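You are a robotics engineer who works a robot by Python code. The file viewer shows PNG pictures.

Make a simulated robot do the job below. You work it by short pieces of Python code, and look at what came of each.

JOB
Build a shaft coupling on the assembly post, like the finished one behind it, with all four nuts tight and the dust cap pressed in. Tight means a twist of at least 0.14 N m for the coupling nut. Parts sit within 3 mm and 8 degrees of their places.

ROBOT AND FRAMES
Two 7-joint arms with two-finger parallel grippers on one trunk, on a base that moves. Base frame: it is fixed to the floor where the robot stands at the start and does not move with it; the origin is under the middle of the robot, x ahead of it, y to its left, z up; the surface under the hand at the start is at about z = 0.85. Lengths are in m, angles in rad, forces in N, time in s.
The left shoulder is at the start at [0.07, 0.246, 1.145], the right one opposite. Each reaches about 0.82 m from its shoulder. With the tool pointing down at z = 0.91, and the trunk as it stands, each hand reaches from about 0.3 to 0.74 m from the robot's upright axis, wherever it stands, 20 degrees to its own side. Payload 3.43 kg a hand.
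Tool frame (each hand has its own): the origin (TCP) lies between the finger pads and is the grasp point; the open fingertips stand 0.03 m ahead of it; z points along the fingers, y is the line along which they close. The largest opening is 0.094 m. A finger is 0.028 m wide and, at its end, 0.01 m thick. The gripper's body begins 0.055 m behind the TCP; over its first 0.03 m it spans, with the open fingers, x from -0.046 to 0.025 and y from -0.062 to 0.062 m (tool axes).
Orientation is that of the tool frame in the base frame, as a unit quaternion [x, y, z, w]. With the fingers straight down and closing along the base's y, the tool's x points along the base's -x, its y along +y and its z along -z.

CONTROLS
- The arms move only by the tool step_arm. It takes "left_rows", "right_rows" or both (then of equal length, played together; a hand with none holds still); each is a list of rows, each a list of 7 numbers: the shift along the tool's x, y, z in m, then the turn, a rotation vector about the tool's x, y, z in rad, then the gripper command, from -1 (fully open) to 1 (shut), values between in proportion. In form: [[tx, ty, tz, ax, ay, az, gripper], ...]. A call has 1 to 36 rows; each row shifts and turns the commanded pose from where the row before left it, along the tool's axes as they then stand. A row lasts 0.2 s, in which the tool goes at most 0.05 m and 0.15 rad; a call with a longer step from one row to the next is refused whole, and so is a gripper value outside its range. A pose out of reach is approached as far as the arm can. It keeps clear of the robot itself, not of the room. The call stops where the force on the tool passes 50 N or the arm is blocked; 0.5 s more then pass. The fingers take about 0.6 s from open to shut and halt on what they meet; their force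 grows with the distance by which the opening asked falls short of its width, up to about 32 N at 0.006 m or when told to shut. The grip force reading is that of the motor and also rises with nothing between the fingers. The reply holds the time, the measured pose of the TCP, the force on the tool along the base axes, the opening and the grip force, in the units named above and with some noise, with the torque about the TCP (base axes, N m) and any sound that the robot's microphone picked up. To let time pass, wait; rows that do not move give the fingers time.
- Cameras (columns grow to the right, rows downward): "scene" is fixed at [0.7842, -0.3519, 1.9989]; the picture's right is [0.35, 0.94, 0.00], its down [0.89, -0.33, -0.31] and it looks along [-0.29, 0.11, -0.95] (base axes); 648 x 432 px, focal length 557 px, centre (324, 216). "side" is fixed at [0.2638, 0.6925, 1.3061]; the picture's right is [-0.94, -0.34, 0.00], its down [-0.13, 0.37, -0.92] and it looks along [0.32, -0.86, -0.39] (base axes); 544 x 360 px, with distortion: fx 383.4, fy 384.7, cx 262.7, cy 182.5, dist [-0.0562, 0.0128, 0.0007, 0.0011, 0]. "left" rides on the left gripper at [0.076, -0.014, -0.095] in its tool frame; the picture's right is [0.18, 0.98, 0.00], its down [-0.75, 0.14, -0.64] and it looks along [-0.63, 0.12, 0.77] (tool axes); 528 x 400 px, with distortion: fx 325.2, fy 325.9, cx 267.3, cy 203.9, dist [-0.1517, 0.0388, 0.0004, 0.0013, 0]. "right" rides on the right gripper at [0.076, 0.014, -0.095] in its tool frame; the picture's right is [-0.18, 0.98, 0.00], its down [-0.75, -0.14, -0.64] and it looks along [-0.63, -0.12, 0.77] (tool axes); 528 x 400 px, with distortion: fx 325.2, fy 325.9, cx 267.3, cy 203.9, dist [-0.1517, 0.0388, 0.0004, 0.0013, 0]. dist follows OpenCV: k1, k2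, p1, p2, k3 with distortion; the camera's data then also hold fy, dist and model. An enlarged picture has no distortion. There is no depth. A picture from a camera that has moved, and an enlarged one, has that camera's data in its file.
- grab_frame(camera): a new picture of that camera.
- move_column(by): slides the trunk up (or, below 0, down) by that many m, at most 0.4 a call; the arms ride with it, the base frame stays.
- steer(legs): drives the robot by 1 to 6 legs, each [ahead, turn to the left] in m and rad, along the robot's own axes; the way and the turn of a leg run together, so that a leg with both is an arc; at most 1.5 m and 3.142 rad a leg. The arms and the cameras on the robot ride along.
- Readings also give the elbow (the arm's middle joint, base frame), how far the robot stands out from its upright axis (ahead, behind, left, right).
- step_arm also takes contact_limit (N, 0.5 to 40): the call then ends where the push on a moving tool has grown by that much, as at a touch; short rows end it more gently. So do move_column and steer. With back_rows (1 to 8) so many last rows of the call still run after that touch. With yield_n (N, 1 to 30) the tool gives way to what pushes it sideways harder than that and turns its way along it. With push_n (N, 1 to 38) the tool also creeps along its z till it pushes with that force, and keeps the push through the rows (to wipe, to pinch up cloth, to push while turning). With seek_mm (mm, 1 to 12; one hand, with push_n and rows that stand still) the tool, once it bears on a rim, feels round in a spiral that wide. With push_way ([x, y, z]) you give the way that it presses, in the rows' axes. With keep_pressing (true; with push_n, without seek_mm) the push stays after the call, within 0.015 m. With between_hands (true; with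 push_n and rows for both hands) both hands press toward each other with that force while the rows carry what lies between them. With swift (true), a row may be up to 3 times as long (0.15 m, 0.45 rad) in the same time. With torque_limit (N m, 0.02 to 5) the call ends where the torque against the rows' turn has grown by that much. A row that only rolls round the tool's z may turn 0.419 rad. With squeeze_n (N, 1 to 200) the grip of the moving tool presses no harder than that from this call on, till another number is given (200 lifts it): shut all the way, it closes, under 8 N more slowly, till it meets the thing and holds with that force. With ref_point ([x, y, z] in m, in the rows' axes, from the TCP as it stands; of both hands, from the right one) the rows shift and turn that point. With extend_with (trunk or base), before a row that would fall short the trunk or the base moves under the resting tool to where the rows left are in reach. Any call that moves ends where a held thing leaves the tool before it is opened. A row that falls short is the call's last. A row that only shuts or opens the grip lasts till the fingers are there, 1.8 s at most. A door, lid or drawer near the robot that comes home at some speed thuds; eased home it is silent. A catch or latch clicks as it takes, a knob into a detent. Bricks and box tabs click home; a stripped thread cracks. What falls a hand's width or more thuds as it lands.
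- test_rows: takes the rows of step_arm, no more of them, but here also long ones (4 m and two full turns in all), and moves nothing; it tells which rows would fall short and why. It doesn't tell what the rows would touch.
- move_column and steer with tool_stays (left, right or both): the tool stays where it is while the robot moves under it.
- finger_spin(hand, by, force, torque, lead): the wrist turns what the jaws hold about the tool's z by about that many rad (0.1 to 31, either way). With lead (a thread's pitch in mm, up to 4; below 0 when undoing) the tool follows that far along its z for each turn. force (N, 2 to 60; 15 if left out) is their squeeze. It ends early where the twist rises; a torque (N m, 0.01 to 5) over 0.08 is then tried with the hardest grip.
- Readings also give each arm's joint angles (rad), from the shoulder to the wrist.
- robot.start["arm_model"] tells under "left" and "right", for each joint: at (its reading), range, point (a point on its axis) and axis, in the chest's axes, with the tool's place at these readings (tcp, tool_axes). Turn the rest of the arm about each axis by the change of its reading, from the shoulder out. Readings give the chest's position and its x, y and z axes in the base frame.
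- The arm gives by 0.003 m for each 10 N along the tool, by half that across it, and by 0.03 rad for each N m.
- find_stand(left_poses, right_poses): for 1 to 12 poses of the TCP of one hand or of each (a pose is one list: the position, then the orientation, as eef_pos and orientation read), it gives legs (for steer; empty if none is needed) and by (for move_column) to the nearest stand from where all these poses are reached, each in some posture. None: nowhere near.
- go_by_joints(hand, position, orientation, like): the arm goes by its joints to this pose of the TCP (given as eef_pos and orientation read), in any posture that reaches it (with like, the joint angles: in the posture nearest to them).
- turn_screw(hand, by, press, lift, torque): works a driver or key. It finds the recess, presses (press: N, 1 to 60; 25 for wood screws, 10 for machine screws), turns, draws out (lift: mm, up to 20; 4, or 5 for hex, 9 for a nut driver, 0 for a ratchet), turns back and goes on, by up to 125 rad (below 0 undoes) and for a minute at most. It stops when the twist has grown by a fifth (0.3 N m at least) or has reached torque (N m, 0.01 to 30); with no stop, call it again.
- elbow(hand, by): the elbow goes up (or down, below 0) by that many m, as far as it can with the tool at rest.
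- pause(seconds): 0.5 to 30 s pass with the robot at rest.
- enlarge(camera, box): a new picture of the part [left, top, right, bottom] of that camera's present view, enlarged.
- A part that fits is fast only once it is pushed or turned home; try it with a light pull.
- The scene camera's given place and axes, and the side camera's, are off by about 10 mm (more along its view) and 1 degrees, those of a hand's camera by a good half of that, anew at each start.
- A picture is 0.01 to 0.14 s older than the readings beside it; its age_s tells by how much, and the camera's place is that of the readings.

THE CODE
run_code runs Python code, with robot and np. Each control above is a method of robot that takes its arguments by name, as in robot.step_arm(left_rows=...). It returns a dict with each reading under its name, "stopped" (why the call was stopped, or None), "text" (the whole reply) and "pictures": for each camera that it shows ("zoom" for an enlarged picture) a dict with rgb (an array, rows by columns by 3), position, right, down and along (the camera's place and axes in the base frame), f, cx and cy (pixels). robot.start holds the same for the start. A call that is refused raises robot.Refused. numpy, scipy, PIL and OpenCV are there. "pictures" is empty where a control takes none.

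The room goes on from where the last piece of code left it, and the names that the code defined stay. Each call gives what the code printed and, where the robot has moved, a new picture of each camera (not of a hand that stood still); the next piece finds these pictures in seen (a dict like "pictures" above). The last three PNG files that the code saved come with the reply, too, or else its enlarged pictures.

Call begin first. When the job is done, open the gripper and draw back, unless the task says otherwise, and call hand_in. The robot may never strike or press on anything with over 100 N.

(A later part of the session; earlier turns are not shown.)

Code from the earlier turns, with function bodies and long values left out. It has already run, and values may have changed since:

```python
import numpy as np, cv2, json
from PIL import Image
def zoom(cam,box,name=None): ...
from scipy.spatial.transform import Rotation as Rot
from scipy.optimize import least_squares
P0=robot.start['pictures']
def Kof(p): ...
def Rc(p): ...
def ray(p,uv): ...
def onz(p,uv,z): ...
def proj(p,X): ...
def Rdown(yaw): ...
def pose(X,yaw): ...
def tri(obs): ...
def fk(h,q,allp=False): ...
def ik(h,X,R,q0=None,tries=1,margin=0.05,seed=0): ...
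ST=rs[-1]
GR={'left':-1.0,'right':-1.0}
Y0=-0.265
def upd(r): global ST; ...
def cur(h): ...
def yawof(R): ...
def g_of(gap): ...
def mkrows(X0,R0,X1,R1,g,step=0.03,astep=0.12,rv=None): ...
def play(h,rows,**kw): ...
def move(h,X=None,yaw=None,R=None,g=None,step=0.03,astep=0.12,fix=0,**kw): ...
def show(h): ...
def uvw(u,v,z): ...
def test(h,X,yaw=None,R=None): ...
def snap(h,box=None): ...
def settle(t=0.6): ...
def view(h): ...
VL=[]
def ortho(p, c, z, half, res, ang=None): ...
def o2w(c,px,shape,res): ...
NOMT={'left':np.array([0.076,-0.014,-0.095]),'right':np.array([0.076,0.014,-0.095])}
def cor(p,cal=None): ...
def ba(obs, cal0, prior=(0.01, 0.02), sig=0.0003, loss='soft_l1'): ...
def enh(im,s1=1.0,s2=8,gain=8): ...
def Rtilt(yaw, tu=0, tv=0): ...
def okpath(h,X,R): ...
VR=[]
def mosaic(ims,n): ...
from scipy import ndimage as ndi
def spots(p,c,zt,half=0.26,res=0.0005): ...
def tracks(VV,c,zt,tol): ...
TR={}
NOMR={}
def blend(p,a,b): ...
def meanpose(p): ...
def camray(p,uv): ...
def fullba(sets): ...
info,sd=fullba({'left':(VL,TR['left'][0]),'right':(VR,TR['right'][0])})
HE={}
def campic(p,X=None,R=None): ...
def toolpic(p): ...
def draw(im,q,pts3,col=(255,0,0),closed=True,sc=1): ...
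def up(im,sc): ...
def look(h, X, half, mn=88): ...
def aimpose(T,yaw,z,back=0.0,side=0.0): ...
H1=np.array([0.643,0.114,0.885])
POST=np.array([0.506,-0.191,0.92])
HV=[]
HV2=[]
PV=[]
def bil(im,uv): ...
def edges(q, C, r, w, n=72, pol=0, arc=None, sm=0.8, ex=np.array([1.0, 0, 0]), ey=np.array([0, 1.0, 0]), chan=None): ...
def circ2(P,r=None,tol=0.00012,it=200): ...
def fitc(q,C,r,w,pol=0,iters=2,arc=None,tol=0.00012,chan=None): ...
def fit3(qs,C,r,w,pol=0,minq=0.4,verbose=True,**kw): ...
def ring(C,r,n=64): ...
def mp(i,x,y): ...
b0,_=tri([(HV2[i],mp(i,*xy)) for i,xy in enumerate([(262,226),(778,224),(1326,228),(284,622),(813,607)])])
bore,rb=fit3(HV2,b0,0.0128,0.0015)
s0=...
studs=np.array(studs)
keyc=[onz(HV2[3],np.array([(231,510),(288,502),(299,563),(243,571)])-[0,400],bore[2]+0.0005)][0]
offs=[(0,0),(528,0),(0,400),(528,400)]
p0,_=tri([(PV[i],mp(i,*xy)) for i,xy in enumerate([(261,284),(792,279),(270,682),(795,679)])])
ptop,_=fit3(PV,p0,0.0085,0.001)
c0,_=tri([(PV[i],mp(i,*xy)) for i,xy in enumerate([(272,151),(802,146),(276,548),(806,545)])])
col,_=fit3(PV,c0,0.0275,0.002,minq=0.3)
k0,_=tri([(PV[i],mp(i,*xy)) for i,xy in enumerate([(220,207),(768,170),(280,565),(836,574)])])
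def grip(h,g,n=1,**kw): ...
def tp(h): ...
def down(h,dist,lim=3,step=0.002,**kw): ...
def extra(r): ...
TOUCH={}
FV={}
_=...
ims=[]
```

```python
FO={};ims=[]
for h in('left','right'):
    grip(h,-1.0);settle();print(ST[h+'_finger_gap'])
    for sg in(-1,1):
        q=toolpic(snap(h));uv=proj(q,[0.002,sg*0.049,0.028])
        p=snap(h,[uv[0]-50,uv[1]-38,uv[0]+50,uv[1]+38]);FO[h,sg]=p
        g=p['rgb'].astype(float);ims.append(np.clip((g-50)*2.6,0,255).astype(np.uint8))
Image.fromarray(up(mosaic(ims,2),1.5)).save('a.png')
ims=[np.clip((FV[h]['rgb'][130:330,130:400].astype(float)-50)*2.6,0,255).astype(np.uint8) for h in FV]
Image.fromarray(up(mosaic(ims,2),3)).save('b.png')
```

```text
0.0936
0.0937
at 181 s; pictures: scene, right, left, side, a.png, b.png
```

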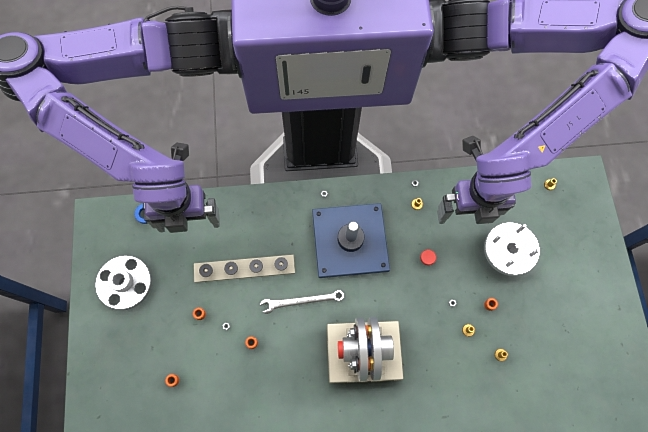

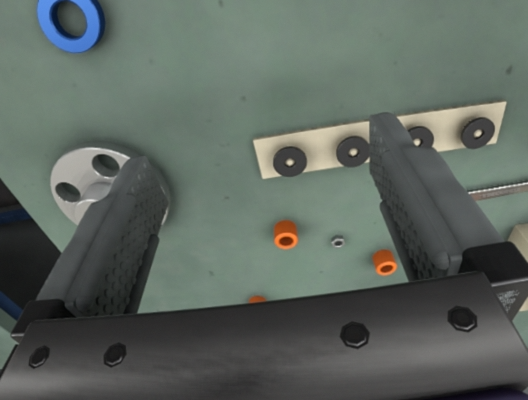

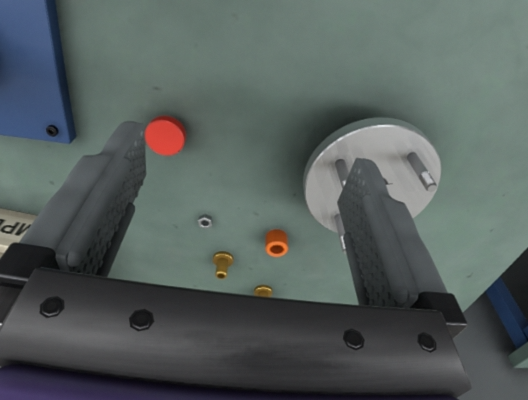

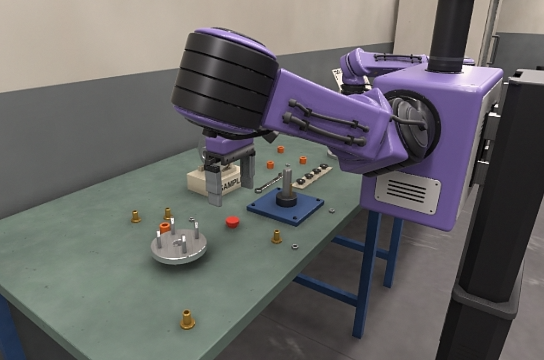

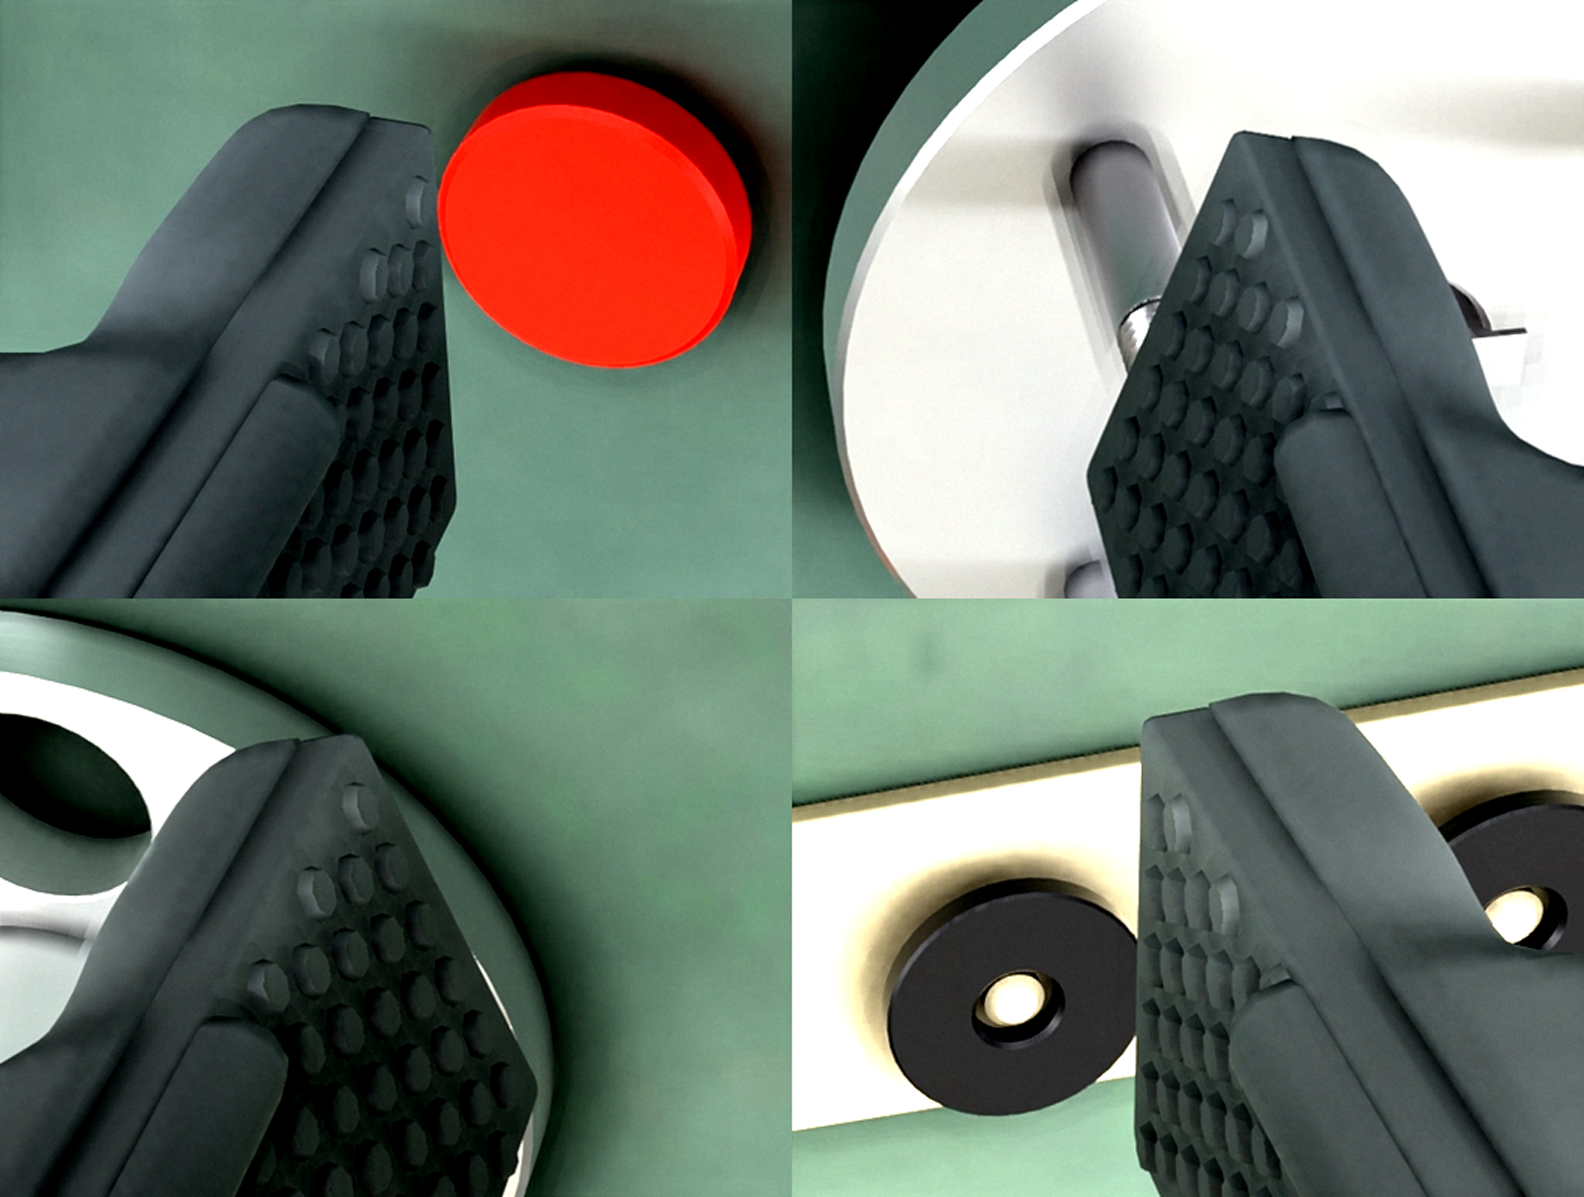

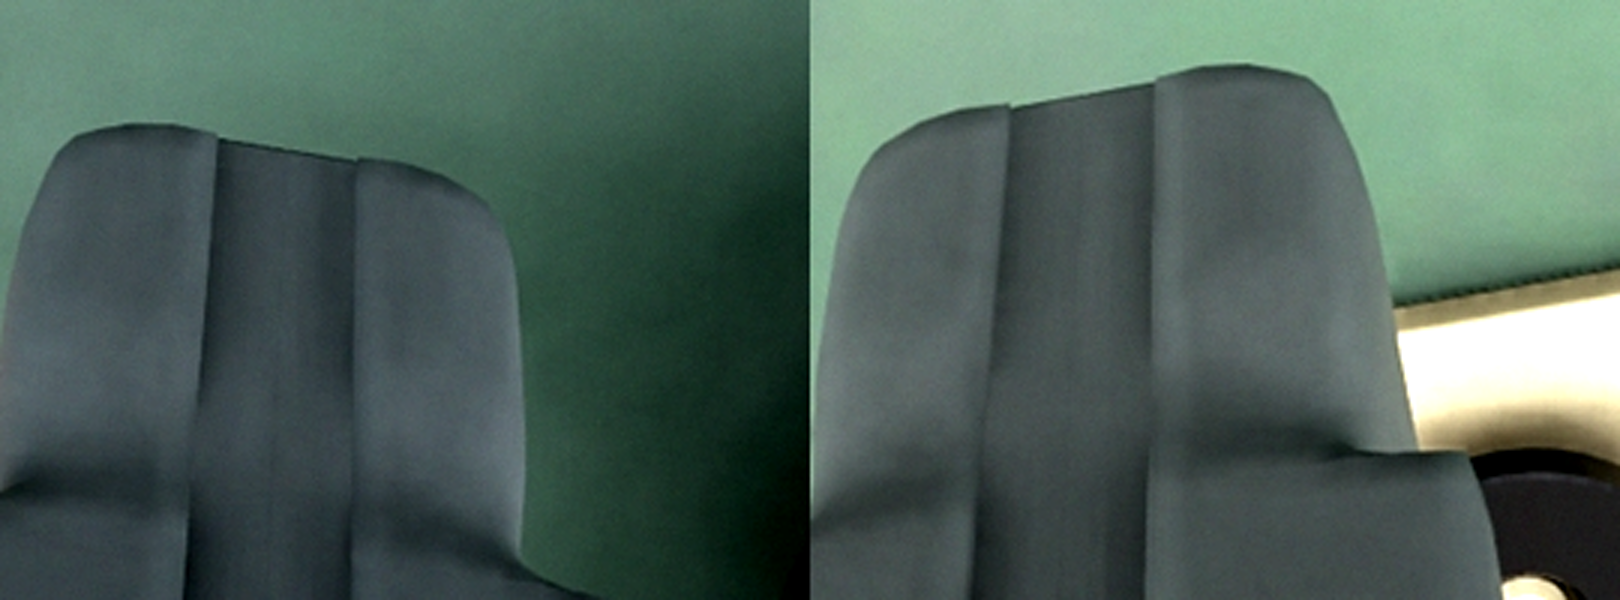

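```python
def m15(x,y): return ((x%792+0.5)/1.5-0.5,(y%600+0.5)/1.5-0.5)
def m3(x,y): return ((x%810+0.5)/3-0.5+130,(y+0.5)/3-0.5+130)
FOBS=[] # hand, camray, kind, sign, halfgap
for (h,sg),n,a,b in [(('left',-1),(369,112),(433,129),(457,503)),(('left',1),(1293,136),(1236,130),(1086,475)),(('right',-1),(299,739),(361,734),(540,1093)),(('right',1),(1210,703),(1142,718),(1135,1160))]:
    for kind,xy in zip('nab',(n,a,b)): FOBS.append((h,camray(FO[h,sg],m15(*xy))[0],kind,sg,0.0468))
for h,sg,xy in[('left',-1,(217,135)),('left',1,(358,157)),('right',-1,(1010,103)),('right',1,(1156,78))]:
    FOBS.append((h,camray(FV[h],m3(*xy))[0],'n',sg,0.0))
def fullba2(sets):
    hs=list(sets);x0=[];idx={};n=0
    for h in hs:
        VV,T=sets[h];idx[h]=(n,n+6,n+6+6*len(VV));n+=6+6*len(VV)+2*len(T)
        x0+=list(info[h][0])+list(info[h][1].ravel())+list(info[h][2].ravel())
    x0+=[0.014,0.003,0.0295,0.0135,0.0,0.029,0.8497,0.8497]
    pre={}
    for h in hs:
        VV,T=sets[h];mp=[meanpose(v['full']) for v in VV]
        pre[h]=(np.array([m[0] for m in mp]),Rot.concatenate([m[1] for m in mp]),np.array([a[0] for t in T for a in t]),np.array([j for j,t in enumerate(T) for a in t]),np.array([camray(VV[a[0]]['full'],a[2])[0] for t in T for a in t]))
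    def f(x,ret=False):
        out=[];inf={};G=x[-8:-2];he={}
        for k,h in enumerate(hs):
            VV,T=sets[h];i0,i1,i2=idx[h];cal=x[i0:i1];d=x[i1:i2].reshape(-1,6);Lm=x[i2:i2+2*len(T)].reshape(-1,2);zt=x[-len(hs)+k]
            X,R,vi,li,cr=pre[h];he[h]=(NOMT[h]+NOMR[h].apply(cal[:3]),NOMR[h]*Rot.from_rotvec(cal[3:]))
            X=X+d[:,:3];R=Rot.from_rotvec(d[:,3:])*R
            o=X+R.apply(he[h][0]);Rk=R*he[h][1]
            c=Rk[vi].inv().apply(np.c_[Lm[li],np.full(len(li),zt)]-o[vi])
            e=(c[:,:2]/c[:,2:]-cr[:,:2]/cr[:,2:])*325
            out+=[e.ravel()/0.15,d[:,:3].ravel()/0.0004,d[:,3:].ravel()/0.0008,[(zt+G[2]-np.mean(TOUCH[h])-0.0002)/0.0003]]
            inf[h]=(cal,d,Lm,zt,e)
        fe=[]
        for h,cr,kind,sg,hg in FOBS:
            P={'n':[G[0],sg*(hg+G[1]),G[2]],'a':[G[3],sg*(hg+G[4]),G[5]],'b':[-G[3],sg*(hg+G[4]),G[5]]}[kind]
            c=he[h][1].inv().apply(np.array(P)-he[h][0]);fe.append((c[:2]/c[2]-cr[:2]/cr[2])*325)
        fe=np.array(fe);out+=[(fe/np.array([[0.15 if o[2]=='n' else 0.3] for o in FOBS])).ravel(),[(G[2]-0.0298)/0.0005,(G[2]-G[5]-0.0003)/0.0004,(G[0]-G[3]-0.0002)/0.0005]]
        if ret: return inf,he,G,fe
        return np.concatenate(out)
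    s=least_squares(f,np.array(x0),x_scale=0.001,loss='soft_l1',max_nfev=40)
    cov=np.linalg.inv(s.jac.T@s.jac)
    return f(s.x,True),{h:np.sqrt(np.diag(cov))[idx[h][0]:idx[h][1]] for h in hs}
(info2,he2,G,fe),sd=fullba2({'left':(VL,TR['left'][0]),'right':(VR,TR['right'][0])})
for h in info2:
    cal,d,Lm,zt,e=info2[h];print(h,cal,sd[h],'zt',zt,'px rms',np.sqrt((e**2).mean()),'pose sd',d.std(0),'mean',d.mean(0),he2[h][0],HE[h][0])
print(G);print(fe.T)
```

```text
left [ 0.0063 -0.0049 -0.0017 -0.0098  0.0131  0.0015] [0.0001 0.0003 0.0004 0.0008 0.0008 0.0007] zt 0.850806362027419 px rms 0.12731267537197027 pose sd [0.0007 0.0004 0.0006 0.0001 0.0004 0.0005] mean [ 0.0001  0.0001 -0.0001 -0.     -0.0002 -0.    ] [ 0.0819 -0.0087 -0.0932] [ 0.0847 -0.0084 -0.0967]
right [ 0.0026 -0.0037  0.0072 -0.0052  0.0059  0.0104] [0.0001 0.0003 0.0004 0.0005 0.0006 0.0006] zt 0.8506120197425253 px rms 0.17329753088274222 pose sd [0.0005 0.0004 0.0004 0.0003 0.0004 0.0006] mean [ 0.      0.      0.      0.      0.0001 -0.    ] [ 0.0737  0.0162 -0.0871] [ 0.0746  0.0166 -0.0897]
[ 0.0139  0.0029  0.0288  0.0134 -0.0003  0.0292]
[[ 0.025  -0.1867 -0.1376 -0.144  -0.2462 -0.4183 -0.1052 -0.3212  0.2001 -0.1477  0.0346 -0.0291  0.0913  0.0596 -0.0036  0.2668]
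 [ 0.0387 -0.2309  0.8873 -0.0375  0.0817  0.2454  0.0782 -0.0231 -0.1952  0.0174  0.3546 -2.3936 -0.0708  0.0704  0.0171 -0.1471]]
at 181 s; pictures: none, as the robot has not moved
```

```python
def fullba3(sets):
    hs=list(sets);x0=[];idx={};n=0
    for h in hs:
        VV,T=sets[h];idx[h]=(n,n+6,n+6+6*len(VV));n+=6+6*len(VV)+2*len(T)
        x0+=list(info[h][0])+list(info[h][1].ravel())+list(info[h][2].ravel())
    x0+=[0.014,0.003,0.0295,0.0135,0.0,0.029,0.003,0.8497,0.8497]
    pre={}
    for h in hs:
        VV,T=sets[h];mp=[meanpose(v['full']) for v in VV]
        pre[h]=(np.array([m[0] for m in mp]),Rot.concatenate([m[1] for m in mp]),np.array([a[0] for t in T for a in t]),np.array([j for j,t in enumerate(T) for a in t]),np.array([camray(VV[a[0]]['full'],a[2])[0] for t in T for a in t]))
    def f(x,ret=False):
        out=[];inf={};G=x[-9:-2];he={}
        for k,h in enumerate(hs):
            VV,T=sets[h];i0,i1,i2=idx[h];cal=x[i0:i1];d=x[i1:i2].reshape(-1,6);Lm=x[i2:i2+2*len(T)].reshape(-1,2);zt=x[-len(hs)+k]
            X,R,vi,li,cr=pre[h];he[h]=(NOMT[h]+NOMR[h].apply(cal[:3]),NOMR[h]*Rot.from_rotvec(cal[3:]))
            X=X+d[:,:3];R=Rot.from_rotvec(d[:,3:])*R
            o=X+R.apply(he[h][0]);Rk=R*he[h][1]
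            c=Rk[vi].inv().apply(np.c_[Lm[li],np.full(len(li),zt)]-o[vi])
            e=(c[:,:2]/c[:,2:]-cr[:,:2]/cr[:,2:])*325
            out+=[e.ravel()/0.15,d[:,:3].ravel()/0.0004,d[:,3:].ravel()/0.0008,[(zt+G[2]-np.mean(TOUCH[h])-0.0002)/0.0003]]
            inf[h]=(cal,d,Lm,zt,e)
        fe=[]
        for h,cr,kind,sg,hg in FOBS:
            P={'n':[G[0],sg*(hg+(G[1] if hg else G[6])),G[2]],'a':[G[3],sg*(hg+G[4]),G[5]],'b':[-G[3],sg*(hg+G[4]),G[5]]}[kind]
            c=he[h][1].inv().apply(np.array(P)-he[h][0]);fe.append((c[:2]/c[2]-cr[:2]/cr[2])*325)
        fe=np.array(fe);out+=[(fe/np.array([[0.15,0.15] if o[2]=='n' else ([0.3,0.5] if o[2]=='a' else [0.3,1.5]) for o in FOBS])).ravel(),[(G[2]-0.0298)/0.0007,(G[2]-G[5]-0.0003)/0.0004,(G[0]-G[3]-0.0002)/0.0005]]
        if ret: return inf,he,G,fe
        return np.concatenate(out)
    s=least_squares(f,np.array(x0),x_scale=0.001,loss='soft_l1',max_nfev=40)
    cov=np.linalg.inv(s.jac.T@s.jac)
    return f(s.x,True),{h:np.sqrt(np.diag(cov))[idx[h][0]:idx[h][1]] for h in hs}
(info2,he2,G,fe),sd=fullba3({'left':(VL,TR['left'][0]),'right':(VR,TR['right'][0])})
for h in info2:
    cal,d,Lm,zt,e=info2[h];print(h,cal,sd[h],'zt',zt,'px rms',np.sqrt((e**2).mean()),'pose sd',d.std(0),he2[h][0],HE[h][0])
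print(G);print(fe.T)
HE_old=dict(HE);HE=dict(he2)
def recam(p): return campic(p,p['TX'],p['TR'])
HV=[recam(p) for p in HV];HV2=[recam(p) for p in HV2];PV=[recam(p) for p in PV]
bore,rb=fit3(HV2,bore,0.0126,0.0015);rim,_=fit3(HV,bore,0.055,0.003,tol=0.0002)
ptop,_=fit3(PV,ptop,0.009,0.001);col,_=fit3(PV,col,0.028,0.002,minq=0.3)
```

```text
left [ 0.0062 -0.0046 -0.0042 -0.0102  0.0137  0.0014] [0.0001 0.0003 0.0006 0.0008 0.0008 0.0007] zt 0.8498601203808182 px rms 0.1261640477726196 pose sd [0.0005 0.0004 0.0004 0.0002 0.0004 0.0005] [ 0.0833 -0.009  -0.0953] [ 0.0847 -0.0084 -0.0967]
right [ 0.0028 -0.0033  0.0049 -0.0054  0.0055  0.0105] [0.0001 0.0003 0.0006 0.0005 0.0007 0.0007] zt 0.8496371523561377 px rms 0.17323868242645682 pose sd [0.0004 0.0004 0.0003 0.0003 0.0004 0.0006] [ 0.0749  0.0166 -0.0891] [ 0.0746  0.0166 -0.0897]
[0.0136 0.0041 0.0296 0.0135 0.0005 0.0293 0.003 ]
[[-0.065  -0.0815 -0.095  -0.122  -0.1535 -0.1889 -0.0485 -0.5168 -0.1609 -0.0372 -0.1482 -0.16    0.1375  0.0145  0.1051  0.2752]
 [ 0.0239 -0.2326  0.4345  0.0015  0.1121 -0.1358  0.0847 -0.0604 -0.6482 -0.0425  0.2552 -2.9516 -0.0455  0.0825 -0.0112 -0.1607]]
  X [0.645  0.1127 0.8898] r [11.9277 11.9384 11.921  12.4444 12.476 ] res [0.4221 0.9651 0.5245 0.8487 0.5419] q [np.float64(0.75), np.float64(0.71), np.float64(0.68), np.float64(0.96), np.float64(0.94)]
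  X [0.645  0.1128 0.8901] r [54.8197 55.0181 54.8779 54.6728 54.8453] res [0.4837 1.021  0.5821 1.0133 0.4952] q [np.float64(0.69), np.float64(0.81), np.float64(0.85), np.float64(0.81), np.float64(0.83)]
  X [ 0.5063 -0.1908  0.959 ] r [8.8806 9.1047 9.1769 9.0721] res [0.5719 0.3546 0.896  0.7868] q [np.float64(0.74), np.float64(0.93), np.float64(0.94), np.float64(0.88)]
  X [ 0.5064 -0.1908  0.8863] r [27.7025 27.6726 27.8162 27.6609] res [0.4657 0.5088 0.8867 0.9333] q [np.float64(0.65), np.float64(0.86), np.float64(0.85), np.float64(0.78)]
at 181 s; pictures: none, as the robot has not moved
```

```python
H1=np.array([0.6450,0.1128,0.890]);POST=np.array([0.5064,-0.1908,0.9595])
YP=np.radians(-132.3)
move('left',[None,None,1.0]);move('left',[*H1[:2],0.985],YP,fix=1);settle()
def intool(q,X): return q['TR'].inv().apply(np.array(X)-q['TX'])
def hubm():
    q=look('left',H1,0.02);C,r,ql,_=fitc(q,H1,0.0122,0.002)
    return q,C,r,ql
for st in [(0,0),(0,0),(0.0005,0),(0.0005,0),(0.0005,0),(-0.0005,0),(-0.0005,0),(-0.0005,0),(0,0.0005),(0,0.0005),(0,-0.0005),(0,-0.0005)]:
    upd(robot.step_arm(left_rows=[[st[0],st[1],0,0,0,0,-1],[0]*6+[-1]]));settle(0.5)
    q,C,r,ql=hubm()
    print(st,'hub in tool',intool(q,C)*1000,round(r*1000,2),round(ql,2),'TX',q['TX'],'eef',q['X'],'tilt',q['TR'].as_matrix()[:2,2],round(yawof(q['TR']),4))
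```

```text
(0, 0) hub in tool [ 0.6983 -0.8648 95.5604] 12.48 0.89 TX [0.6443 0.1113 0.9856] eef [0.6442 0.1111 0.9854] tilt [-0.0004  0.0063] -2.2999
(0, 0) hub in tool [ 0.7133 -0.8795 95.5607] 12.48 0.88 TX [0.6443 0.1113 0.9856] eef [0.6442 0.1111 0.9854] tilt [-0.0004  0.0063] -2.2999
(0.0005, 0) hub in tool [-0.7123 -0.5311 97.3214] 12.54 0.86 TX [0.6453 0.1123 0.9873] eef [0.6444 0.1127 0.9876] tilt [0.0001 0.0054] -2.2993
(0.0005, 0) hub in tool [-0.6755 -0.5127 97.2713] 12.54 0.88 TX [0.6453 0.1123 0.9873] eef [0.6443 0.1127 0.9876] tilt [0.     0.0054] -2.2994
(0.0005, 0) hub in tool [-1.0968 -0.2879 95.8204] 12.46 0.89 TX [0.6459 0.1133 0.9858] eef [0.6457 0.1133 0.986 ] tilt [-0.0001  0.0055] -2.3002
(-0.0005, 0) hub in tool [-0.4178 -0.6746 96.2314] 12.49 0.89 TX [0.6462 0.1125 0.9862] eef [0.6459 0.1123 0.9859] tilt [0.     0.0052] -2.2999
(-0.0005, 0) hub in tool [-0.431  -0.6827 96.2314] 12.49 0.88 TX [0.6462 0.1125 0.9862] eef [0.6459 0.1123 0.9859] tilt [0.     0.0052] -2.2999
(-0.0005, 0) hub in tool [ 0.6035 -0.4963 95.3428] 12.43 0.86 TX [0.6448 0.1119 0.9853] eef [0.644  0.1121 0.9848] tilt [0.0003 0.0063] -2.2998
(0, 0.0005) hub in tool [ 0.6103 -0.5187 95.3423] 12.43 0.89 TX [0.6448 0.1119 0.9853] eef [0.644  0.112  0.9848] tilt [0.0003 0.0064] -2.2999
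(0, 0.0005) hub in tool [-0.1076 -1.4483 95.8164] 12.5 0.88 TX [0.6452 0.1112 0.9858] eef [0.6454 0.1111 0.9866] tilt [-0.0006  0.0062] -2.2997
(0, -0.0005) hub in tool [ 0.1056 -0.652  95.9708] 12.5 0.89 TX [0.6444 0.1109 0.986 ] eef [0.6444 0.1104 0.9862] tilt [-0.0004  0.0058] -2.2995
(0, -0.0005) hub in tool [ 0.0988 -0.6475 95.9711] 12.5 0.86 TX [0.6443 0.1109 0.986 ] eef [0.6444 0.1104 0.9862] tilt [-0.0004  0.0058] -2.2995
at 200 s; pictures: scene, left, side, 420_zoom.png, 423_zoom.png, 426_zoom.png
```

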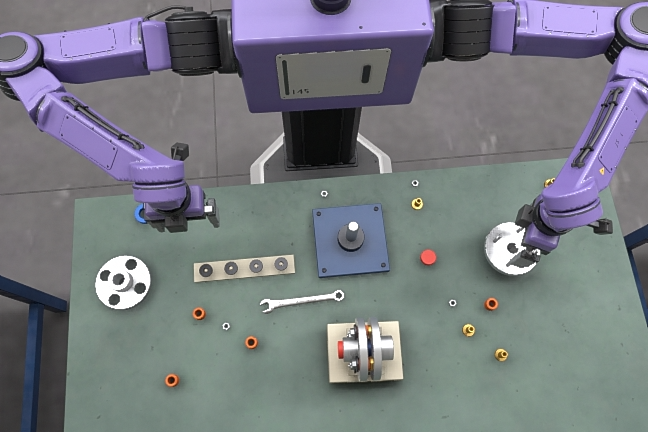

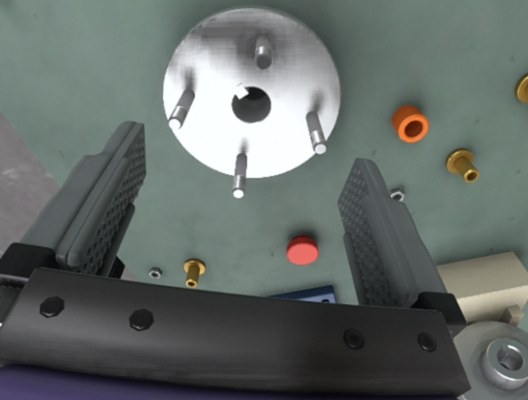

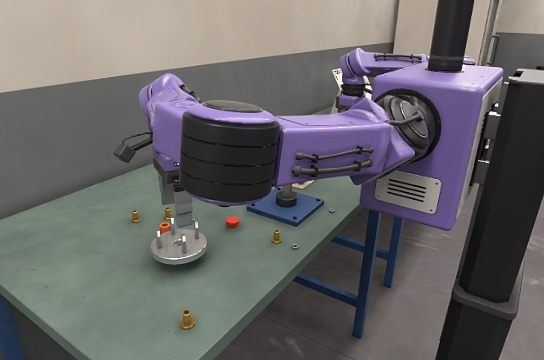

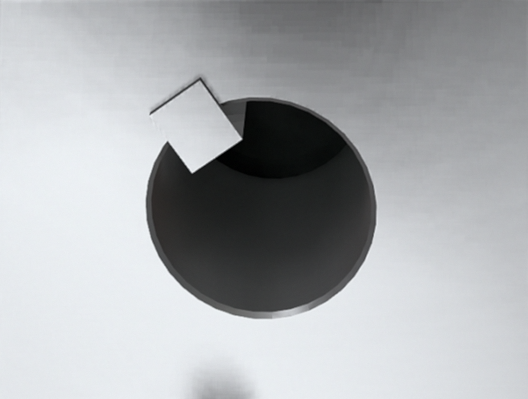

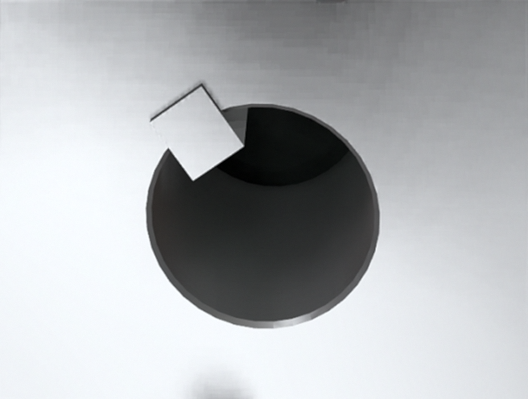

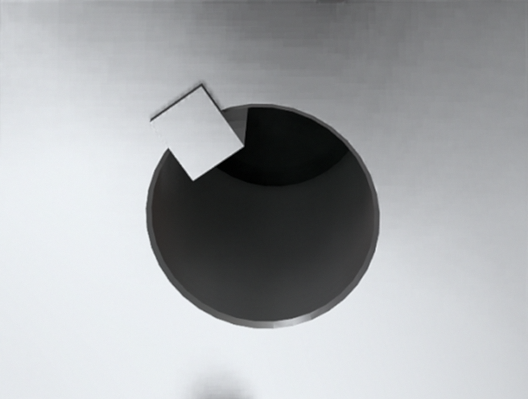

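```python
CMD={};NC={}
def sync(h,pos=True,rot=True,zonly=False):
    X,R=tp(h)
    if h not in CMD: CMD[h]=[X,R];NC[h]=[np.ones(3),1.0]
    if zonly: CMD[h][0][2]=X[2];NC[h][0][2]=0.5;return
    if pos: CMD[h][0]=X;NC[h][0]=np.full(3,0.5)
    if rot: CMD[h][1]=R;NC[h][1]=0.3
def learn(h):
    X,R=tp(h);dx=X-CMD[h][0];dr=(CMD[h][1].inv()*R).as_rotvec()
    if np.linalg.norm(dx)>0.004 or np.linalg.norm(dr)>0.03:
        print('!!',h,'off by',dx,dr);return False
    NC[h][0]=np.minimum(NC[h][0]+1,15);NC[h][1]=min(NC[h][1]+1,15)
    CMD[h][0]=CMD[h][0]+dx/NC[h][0];CMD[h][1]=CMD[h][1]*Rot.from_rotvec(dr/NC[h][1])
    return True
def advance(h,rows):
    X,R=CMD[h]
    for w in rows: X=X+R.apply(w[:3]);R=R*Rot.from_rotvec(w[3:6])
    CMD[h]=[X,R]
class Halt(Exception): pass
def go(h,X=None,yaw=None,R=None,g=None,step=0.03,astep=0.12,d=None,lrn=True,dyaw=None,**kw):
    X0,R0=CMD[h]
    X1=X0.copy() if X is None else np.array([a if b is None else b for a,b in zip(X0,X)],float)
    if d is not None: X1=X1+np.array(d,float)
    rv=None
    if dyaw is not None: R1=Rdown(yawof(R0)+dyaw)
    else: R1=R if R is not None else (Rdown(yaw) if yaw is not None else Rdown(yawof(R0)))
    if g is not None: GR[h]=g
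    rows=mkrows(X0,R0,X1,R1,GR[h],step,astep)
    r=play(h,rows,**kw)
    if r['stopped']:
        sync(h);raise Halt(r['stopped'])
    advance(h,rows)
    ex=[l for l in extra(r) if 'joints allow' not in l]
    if ex: print(ex)
    if lrn:
        if not learn(h): sync(h);raise Halt('off target')
    return r
sync('left');sync('right')
for k in range(8):
    go('left',[H1[0]+0.004*np.cos(k*2),H1[1]+0.004*np.sin(k*2),0.995],YP)
    go('left',[*H1[:2],0.985],YP);settle(0.5)
    q=look('left',H1,0.02);q2=campic(q,*CMD['left']);C,r,ql,_=fitc(q2,H1,0.0124,0.002)
    print('hub in tool',intool(q2,C)*1000,round(r*1000,2),'TX-CMD',(q['TX']-CMD['left'][0])*1000,'tilt',q['TR'].as_matrix()[:2,2],round(yawof(q['TR']),4))
zoom('left',[470,310,528,400],'a.png');
```

```text
hub in tool [ 0.3732 -0.7682 95.1231] 12.49 TX-CMD [-0.018  -0.5275  0.0424] tilt [-0.0026 -0.0019] -2.3084
hub in tool [-1.2029  0.7451 95.132 ] 12.5 TX-CMD [-0.4734  0.3776 -0.0399] tilt [-0.0005  0.0006] -2.3148
hub in tool [-0.4941 -0.4305 94.9071] 12.47 TX-CMD [ 0.3221 -0.08   -0.7624] tilt [-0.0001  0.0002] -2.3137
hub in tool [-0.7171 -0.6078 94.9948] 12.48 TX-CMD [-0.042   0.2327 -0.1412] tilt [ 0.0006 -0.0005] -2.3142
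hub in tool [ 0.1914 -0.73   95.031 ] 12.46 TX-CMD [ 0.6169 -1.0087  0.0167] tilt [-0.0001  0.0002] -2.3059
hub in tool [ 0.2269 -1.0799 95.1444] 12.4 TX-CMD [ 0.4477 -0.6176  1.5024] tilt [-0.0002  0.0002] -2.3059
hub in tool [-0.5697 -0.1523 94.9775] 12.48 TX-CMD [ 0.349   0.8296 -0.5061] tilt [-0.0004 -0.0004] -2.3059
hub in tool [-0.6146 -0.5641 94.9974] 12.48 TX-CMD [ 0.1216 -0.1939 -0.2081] tilt [-0.0003  0.0005] -2.3058
at 216 s; pictures: scene, side, a.png
```

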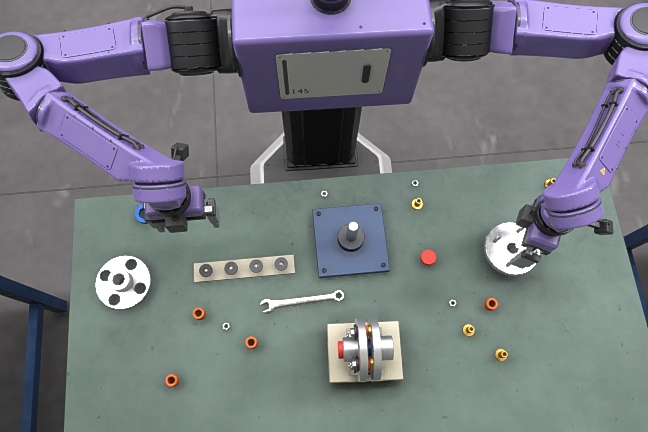

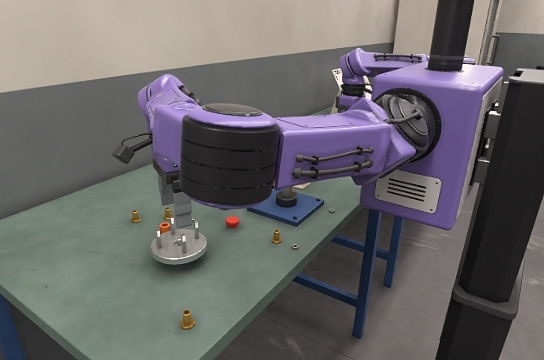

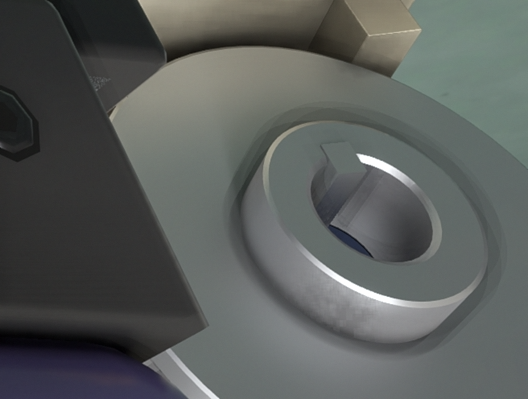

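```python
X0,R0=CMD['left']
tgt=X0+R0.apply([-0.0004,-0.0005,0])
go('left',[tgt[0],tgt[1],0.966]);settle(0.5)
q=look('left',H1+[0,0,0.02],0.06);Image.fromarray(q['rgb']).save('a.png')
for s in studs:
    C,r,ql,_=fitc(q,[s[0],s[1],0.930],0.003,0.0012);print(intool(q,C)*1000,r,ql)
go('left',[None,None,0.923],step=0.004,contact_limit=4)
settle();show('left')
q=look('left',H1+[0,0,0.02],0.06);Image.fromarray(q['rgb']).save('b.png')
zoom('side',[130,185,230,275],'c.png');
```

```text
[  1.0806 -39.1379  35.512 ] 0.0029552882043771956 0.8611111111111112
[41.0347  0.3832 35.4987] 0.0032445788919847375 0.3888888888888889
[-0.1093 40.31   35.5072] 0.0036088841224778375 0.4027777777777778
[-37.6861  -0.4465  35.5199] 0.0029775120364067846 0.9166666666666666
left X [0.6449 0.1128 0.9234] yaw -2.306 zax [ 0.  0. -1.] F [0.0, -0.6, 0.6] T [-0.02, 0.0, 0.0] gap 0.0936 gf 0.1 q [2.248, 1.389, 0.745, 2.079, -1.049, -1.653, -0.89] chestz 1.1471
at 221 s; pictures: scene, left, side, a.png, b.png, c.png
```

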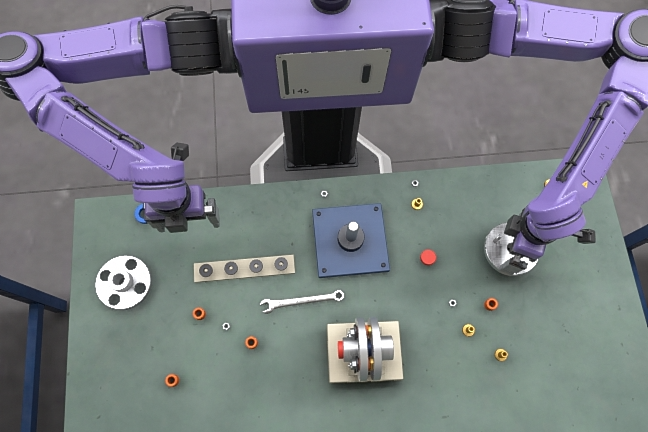

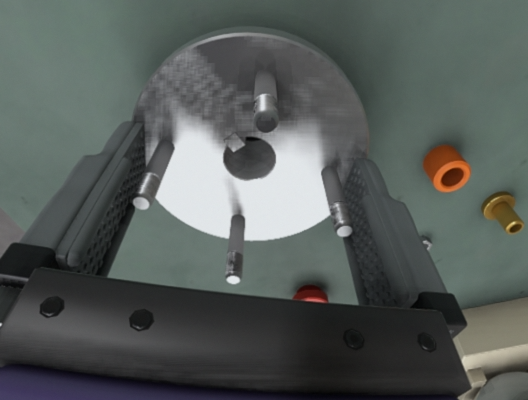

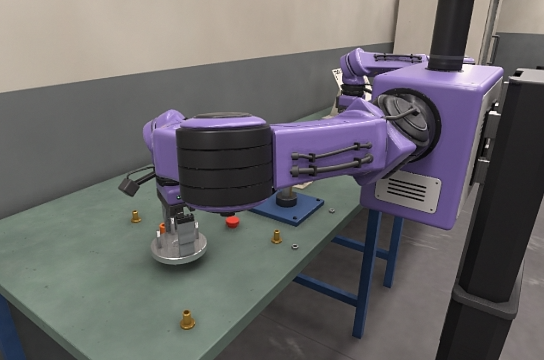

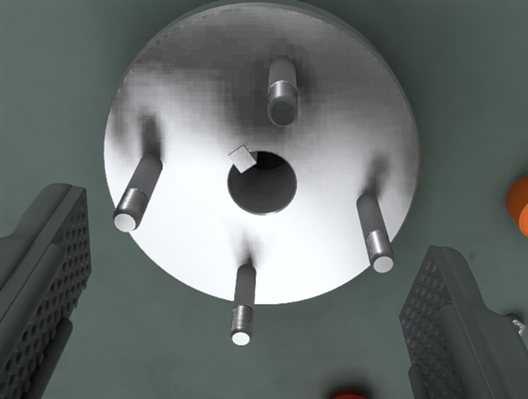

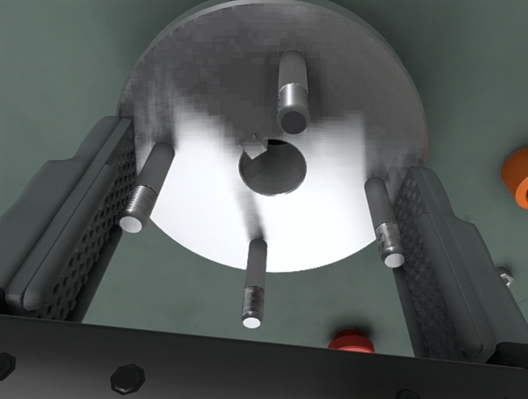

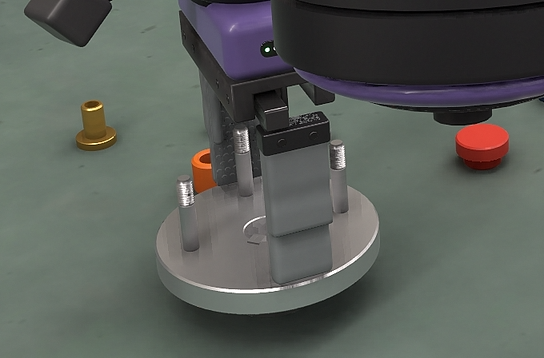

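```python
r=grip('left',g_of(0.084));print(ST['left_finger_gap'],ST['left_grip_force'])
r=grip('left',1.0);r=settle();show('left');print(r['left_mean force'])
go('left',d=[0,0,0.015],step=0.005);r=settle(1.0);show('left');print(r['left_mean force'])
def tlook(h,T,half):
    X,R=cur(h);return toolpic(look(h,X+R.apply(T),half))
def meas_hub1():
    q=tlook('left',[0,0,0.015],0.06);out={}
    C,r,ql,_=fitc(q,[0,0,0.033],0.055,0.003,tol=0.0002);print('rim',C*1000,r*1000,ql);out['rim']=C
    C,r,ql,_=fitc(q,C,0.0122,0.0015);print('bore',C*1000,r*1000,ql);out['bore']=C
    out['st']=[]
    for a in range(4):
        S0=np.r_[out['bore'][:2]+0.039*np.array([np.cos(a*np.pi/2),np.sin(a*np.pi/2)]),-0.007]
        qq=tlook('left',S0,0.008)
        C,r,ql,_=fitc(qq,S0,0.003,0.0015);print('stud',C*1000,r*1000,ql);out['st'].append(C)
        im=qq['rgb'].copy();draw(im,qq,ring(C,r));out.setdefault('ims',[]).append(im)
    Image.fromarray(mosaic(out['ims'],2)).save('b.png');Image.fromarray(q['rgb']).save('a.png')
    return out
MH=meas_hub1()
```

```text
0.0859 6.0
left X [0.6449 0.1127 0.9234] yaw -2.306 zax [ 0.  0. -1.] F [-1.0, -0.3, 0.5] T [0.0, 0.02, -0.03] gap 0.0854 gf 31.2 q [2.248, 1.389, 0.745, 2.077, -1.049, -1.651, -0.892] chestz 1.1471
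[-0.22, 0.3, 0.56]
left X [0.6433 0.1124 0.9395] yaw -2.306 zax [ 0.  0. -1.] F [0.4, 0.4, -4.6] T [-0.02, 0.0, 0.02] gap 0.0854 gf 31.5 q [2.286, 1.398, 0.756, 2.084, -1.002, -1.709, -0.871] chestz 1.1474
[-0.03, 0.22, -5.11]
rim [ 0.9787 -0.0913 33.    ] 54.72930363790688 0.5694444444444444
bore [ 1.0169 -0.1761 33.    ] 12.288828955491248 0.7777777777777778
stud [39.8739 -0.0995 -7.    ] 2.9390566839906564 1.0
stud [ 1.035  38.6339 -7.    ] 2.96327606202861 0.9444444444444444
stud [-37.6179  -0.182   -7.    ] 2.9593036583391683 1.0
stud [  1.2756 -38.8279  -7.    ] 2.9435877499973695 1.0
at 225 s; pictures: scene, left, side, b.png, a.png
```

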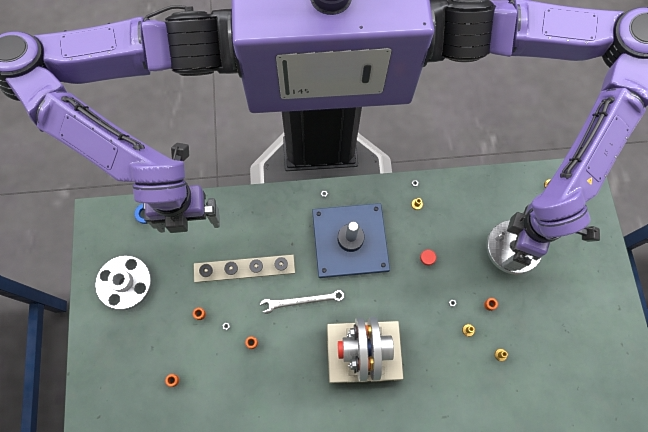

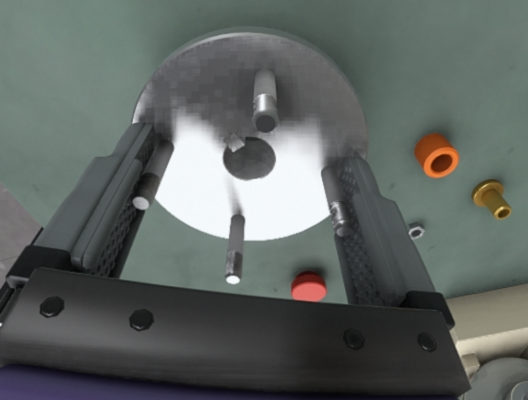

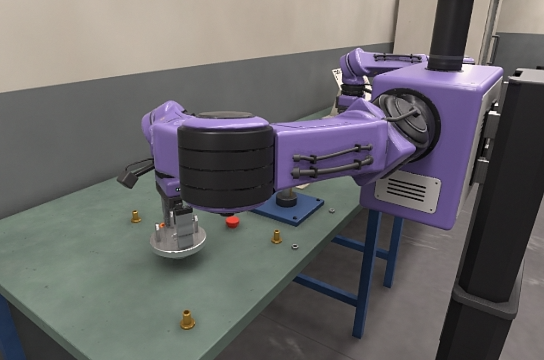

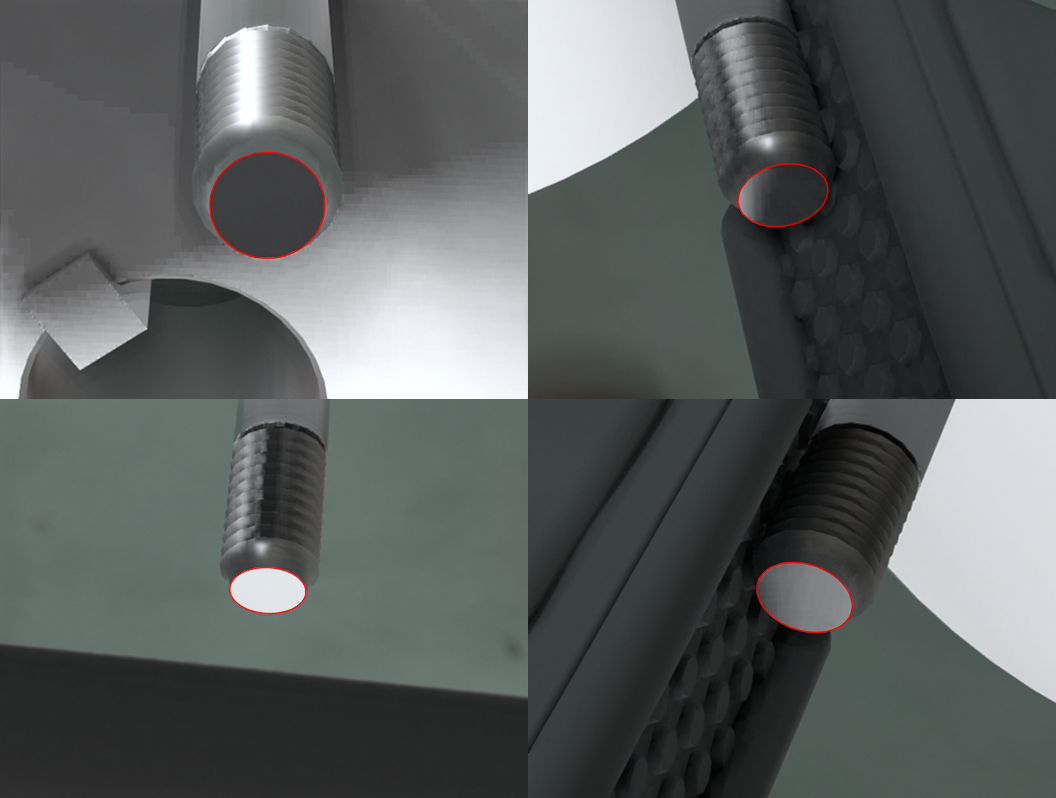

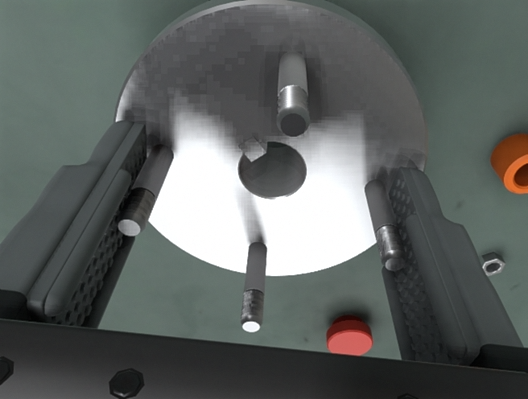

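```python
go('left',[None,None,1.06],step=0.02)
YH=np.radians(-59.8)
off=np.array([0.00055,-0.00015,0])
tg=POST-Rdown(YH).apply(off)
print(test('left',[tg[0],tg[1],1.06],YH)['text'])
go('left',[tg[0],tg[1],1.06],YH,step=0.02,astep=0.08)
go('left',[tg[0],tg[1],1.05],YH);go('left',[tg[0],tg[1],1.040],YH);r=settle(1.0);show('left');print(r['left_mean force'],tp('left')[0],tg)
MH=meas_hub1()
zoom('side',[240,110,335,210],'c.png');
```

```text
every row is in reach
left X [ 0.5058 -0.1903  1.04  ] yaw -1.047 zax [-0.0025  0.0037 -1.    ] F [-0.5, 0.0, -5.5] T [0.02, 0.01, 0.0] gap 0.0854 gf 31.8 q [2.52, 0.293, 0.962, 2.023, -0.405, -1.283, 0.815] chestz 1.146
[0.32, -0.11, -4.81] [ 0.506  -0.1906  1.0398] [ 0.5068 -0.1912  0.9595]
rim [ 1.0829 -0.0591 33.    ] 54.72447968815238 0.5555555555555556
bore [ 1.5955 -0.1589 33.    ] 11.889397036440604 0.75
stud [39.8113 -0.0368 -7.    ] 3.002641994982248 0.7916666666666666
stud [ 1.0086 38.6583 -7.    ] 2.961349497827187 0.7777777777777778
stud [-37.6403  -0.1754  -7.    ] 2.939802628592766 1.0
stud [  1.2411 -38.8595  -7.    ] 2.9355537312824067 0.875
at 233 s; pictures: scene, left, side, b.png, a.png, c.png
```

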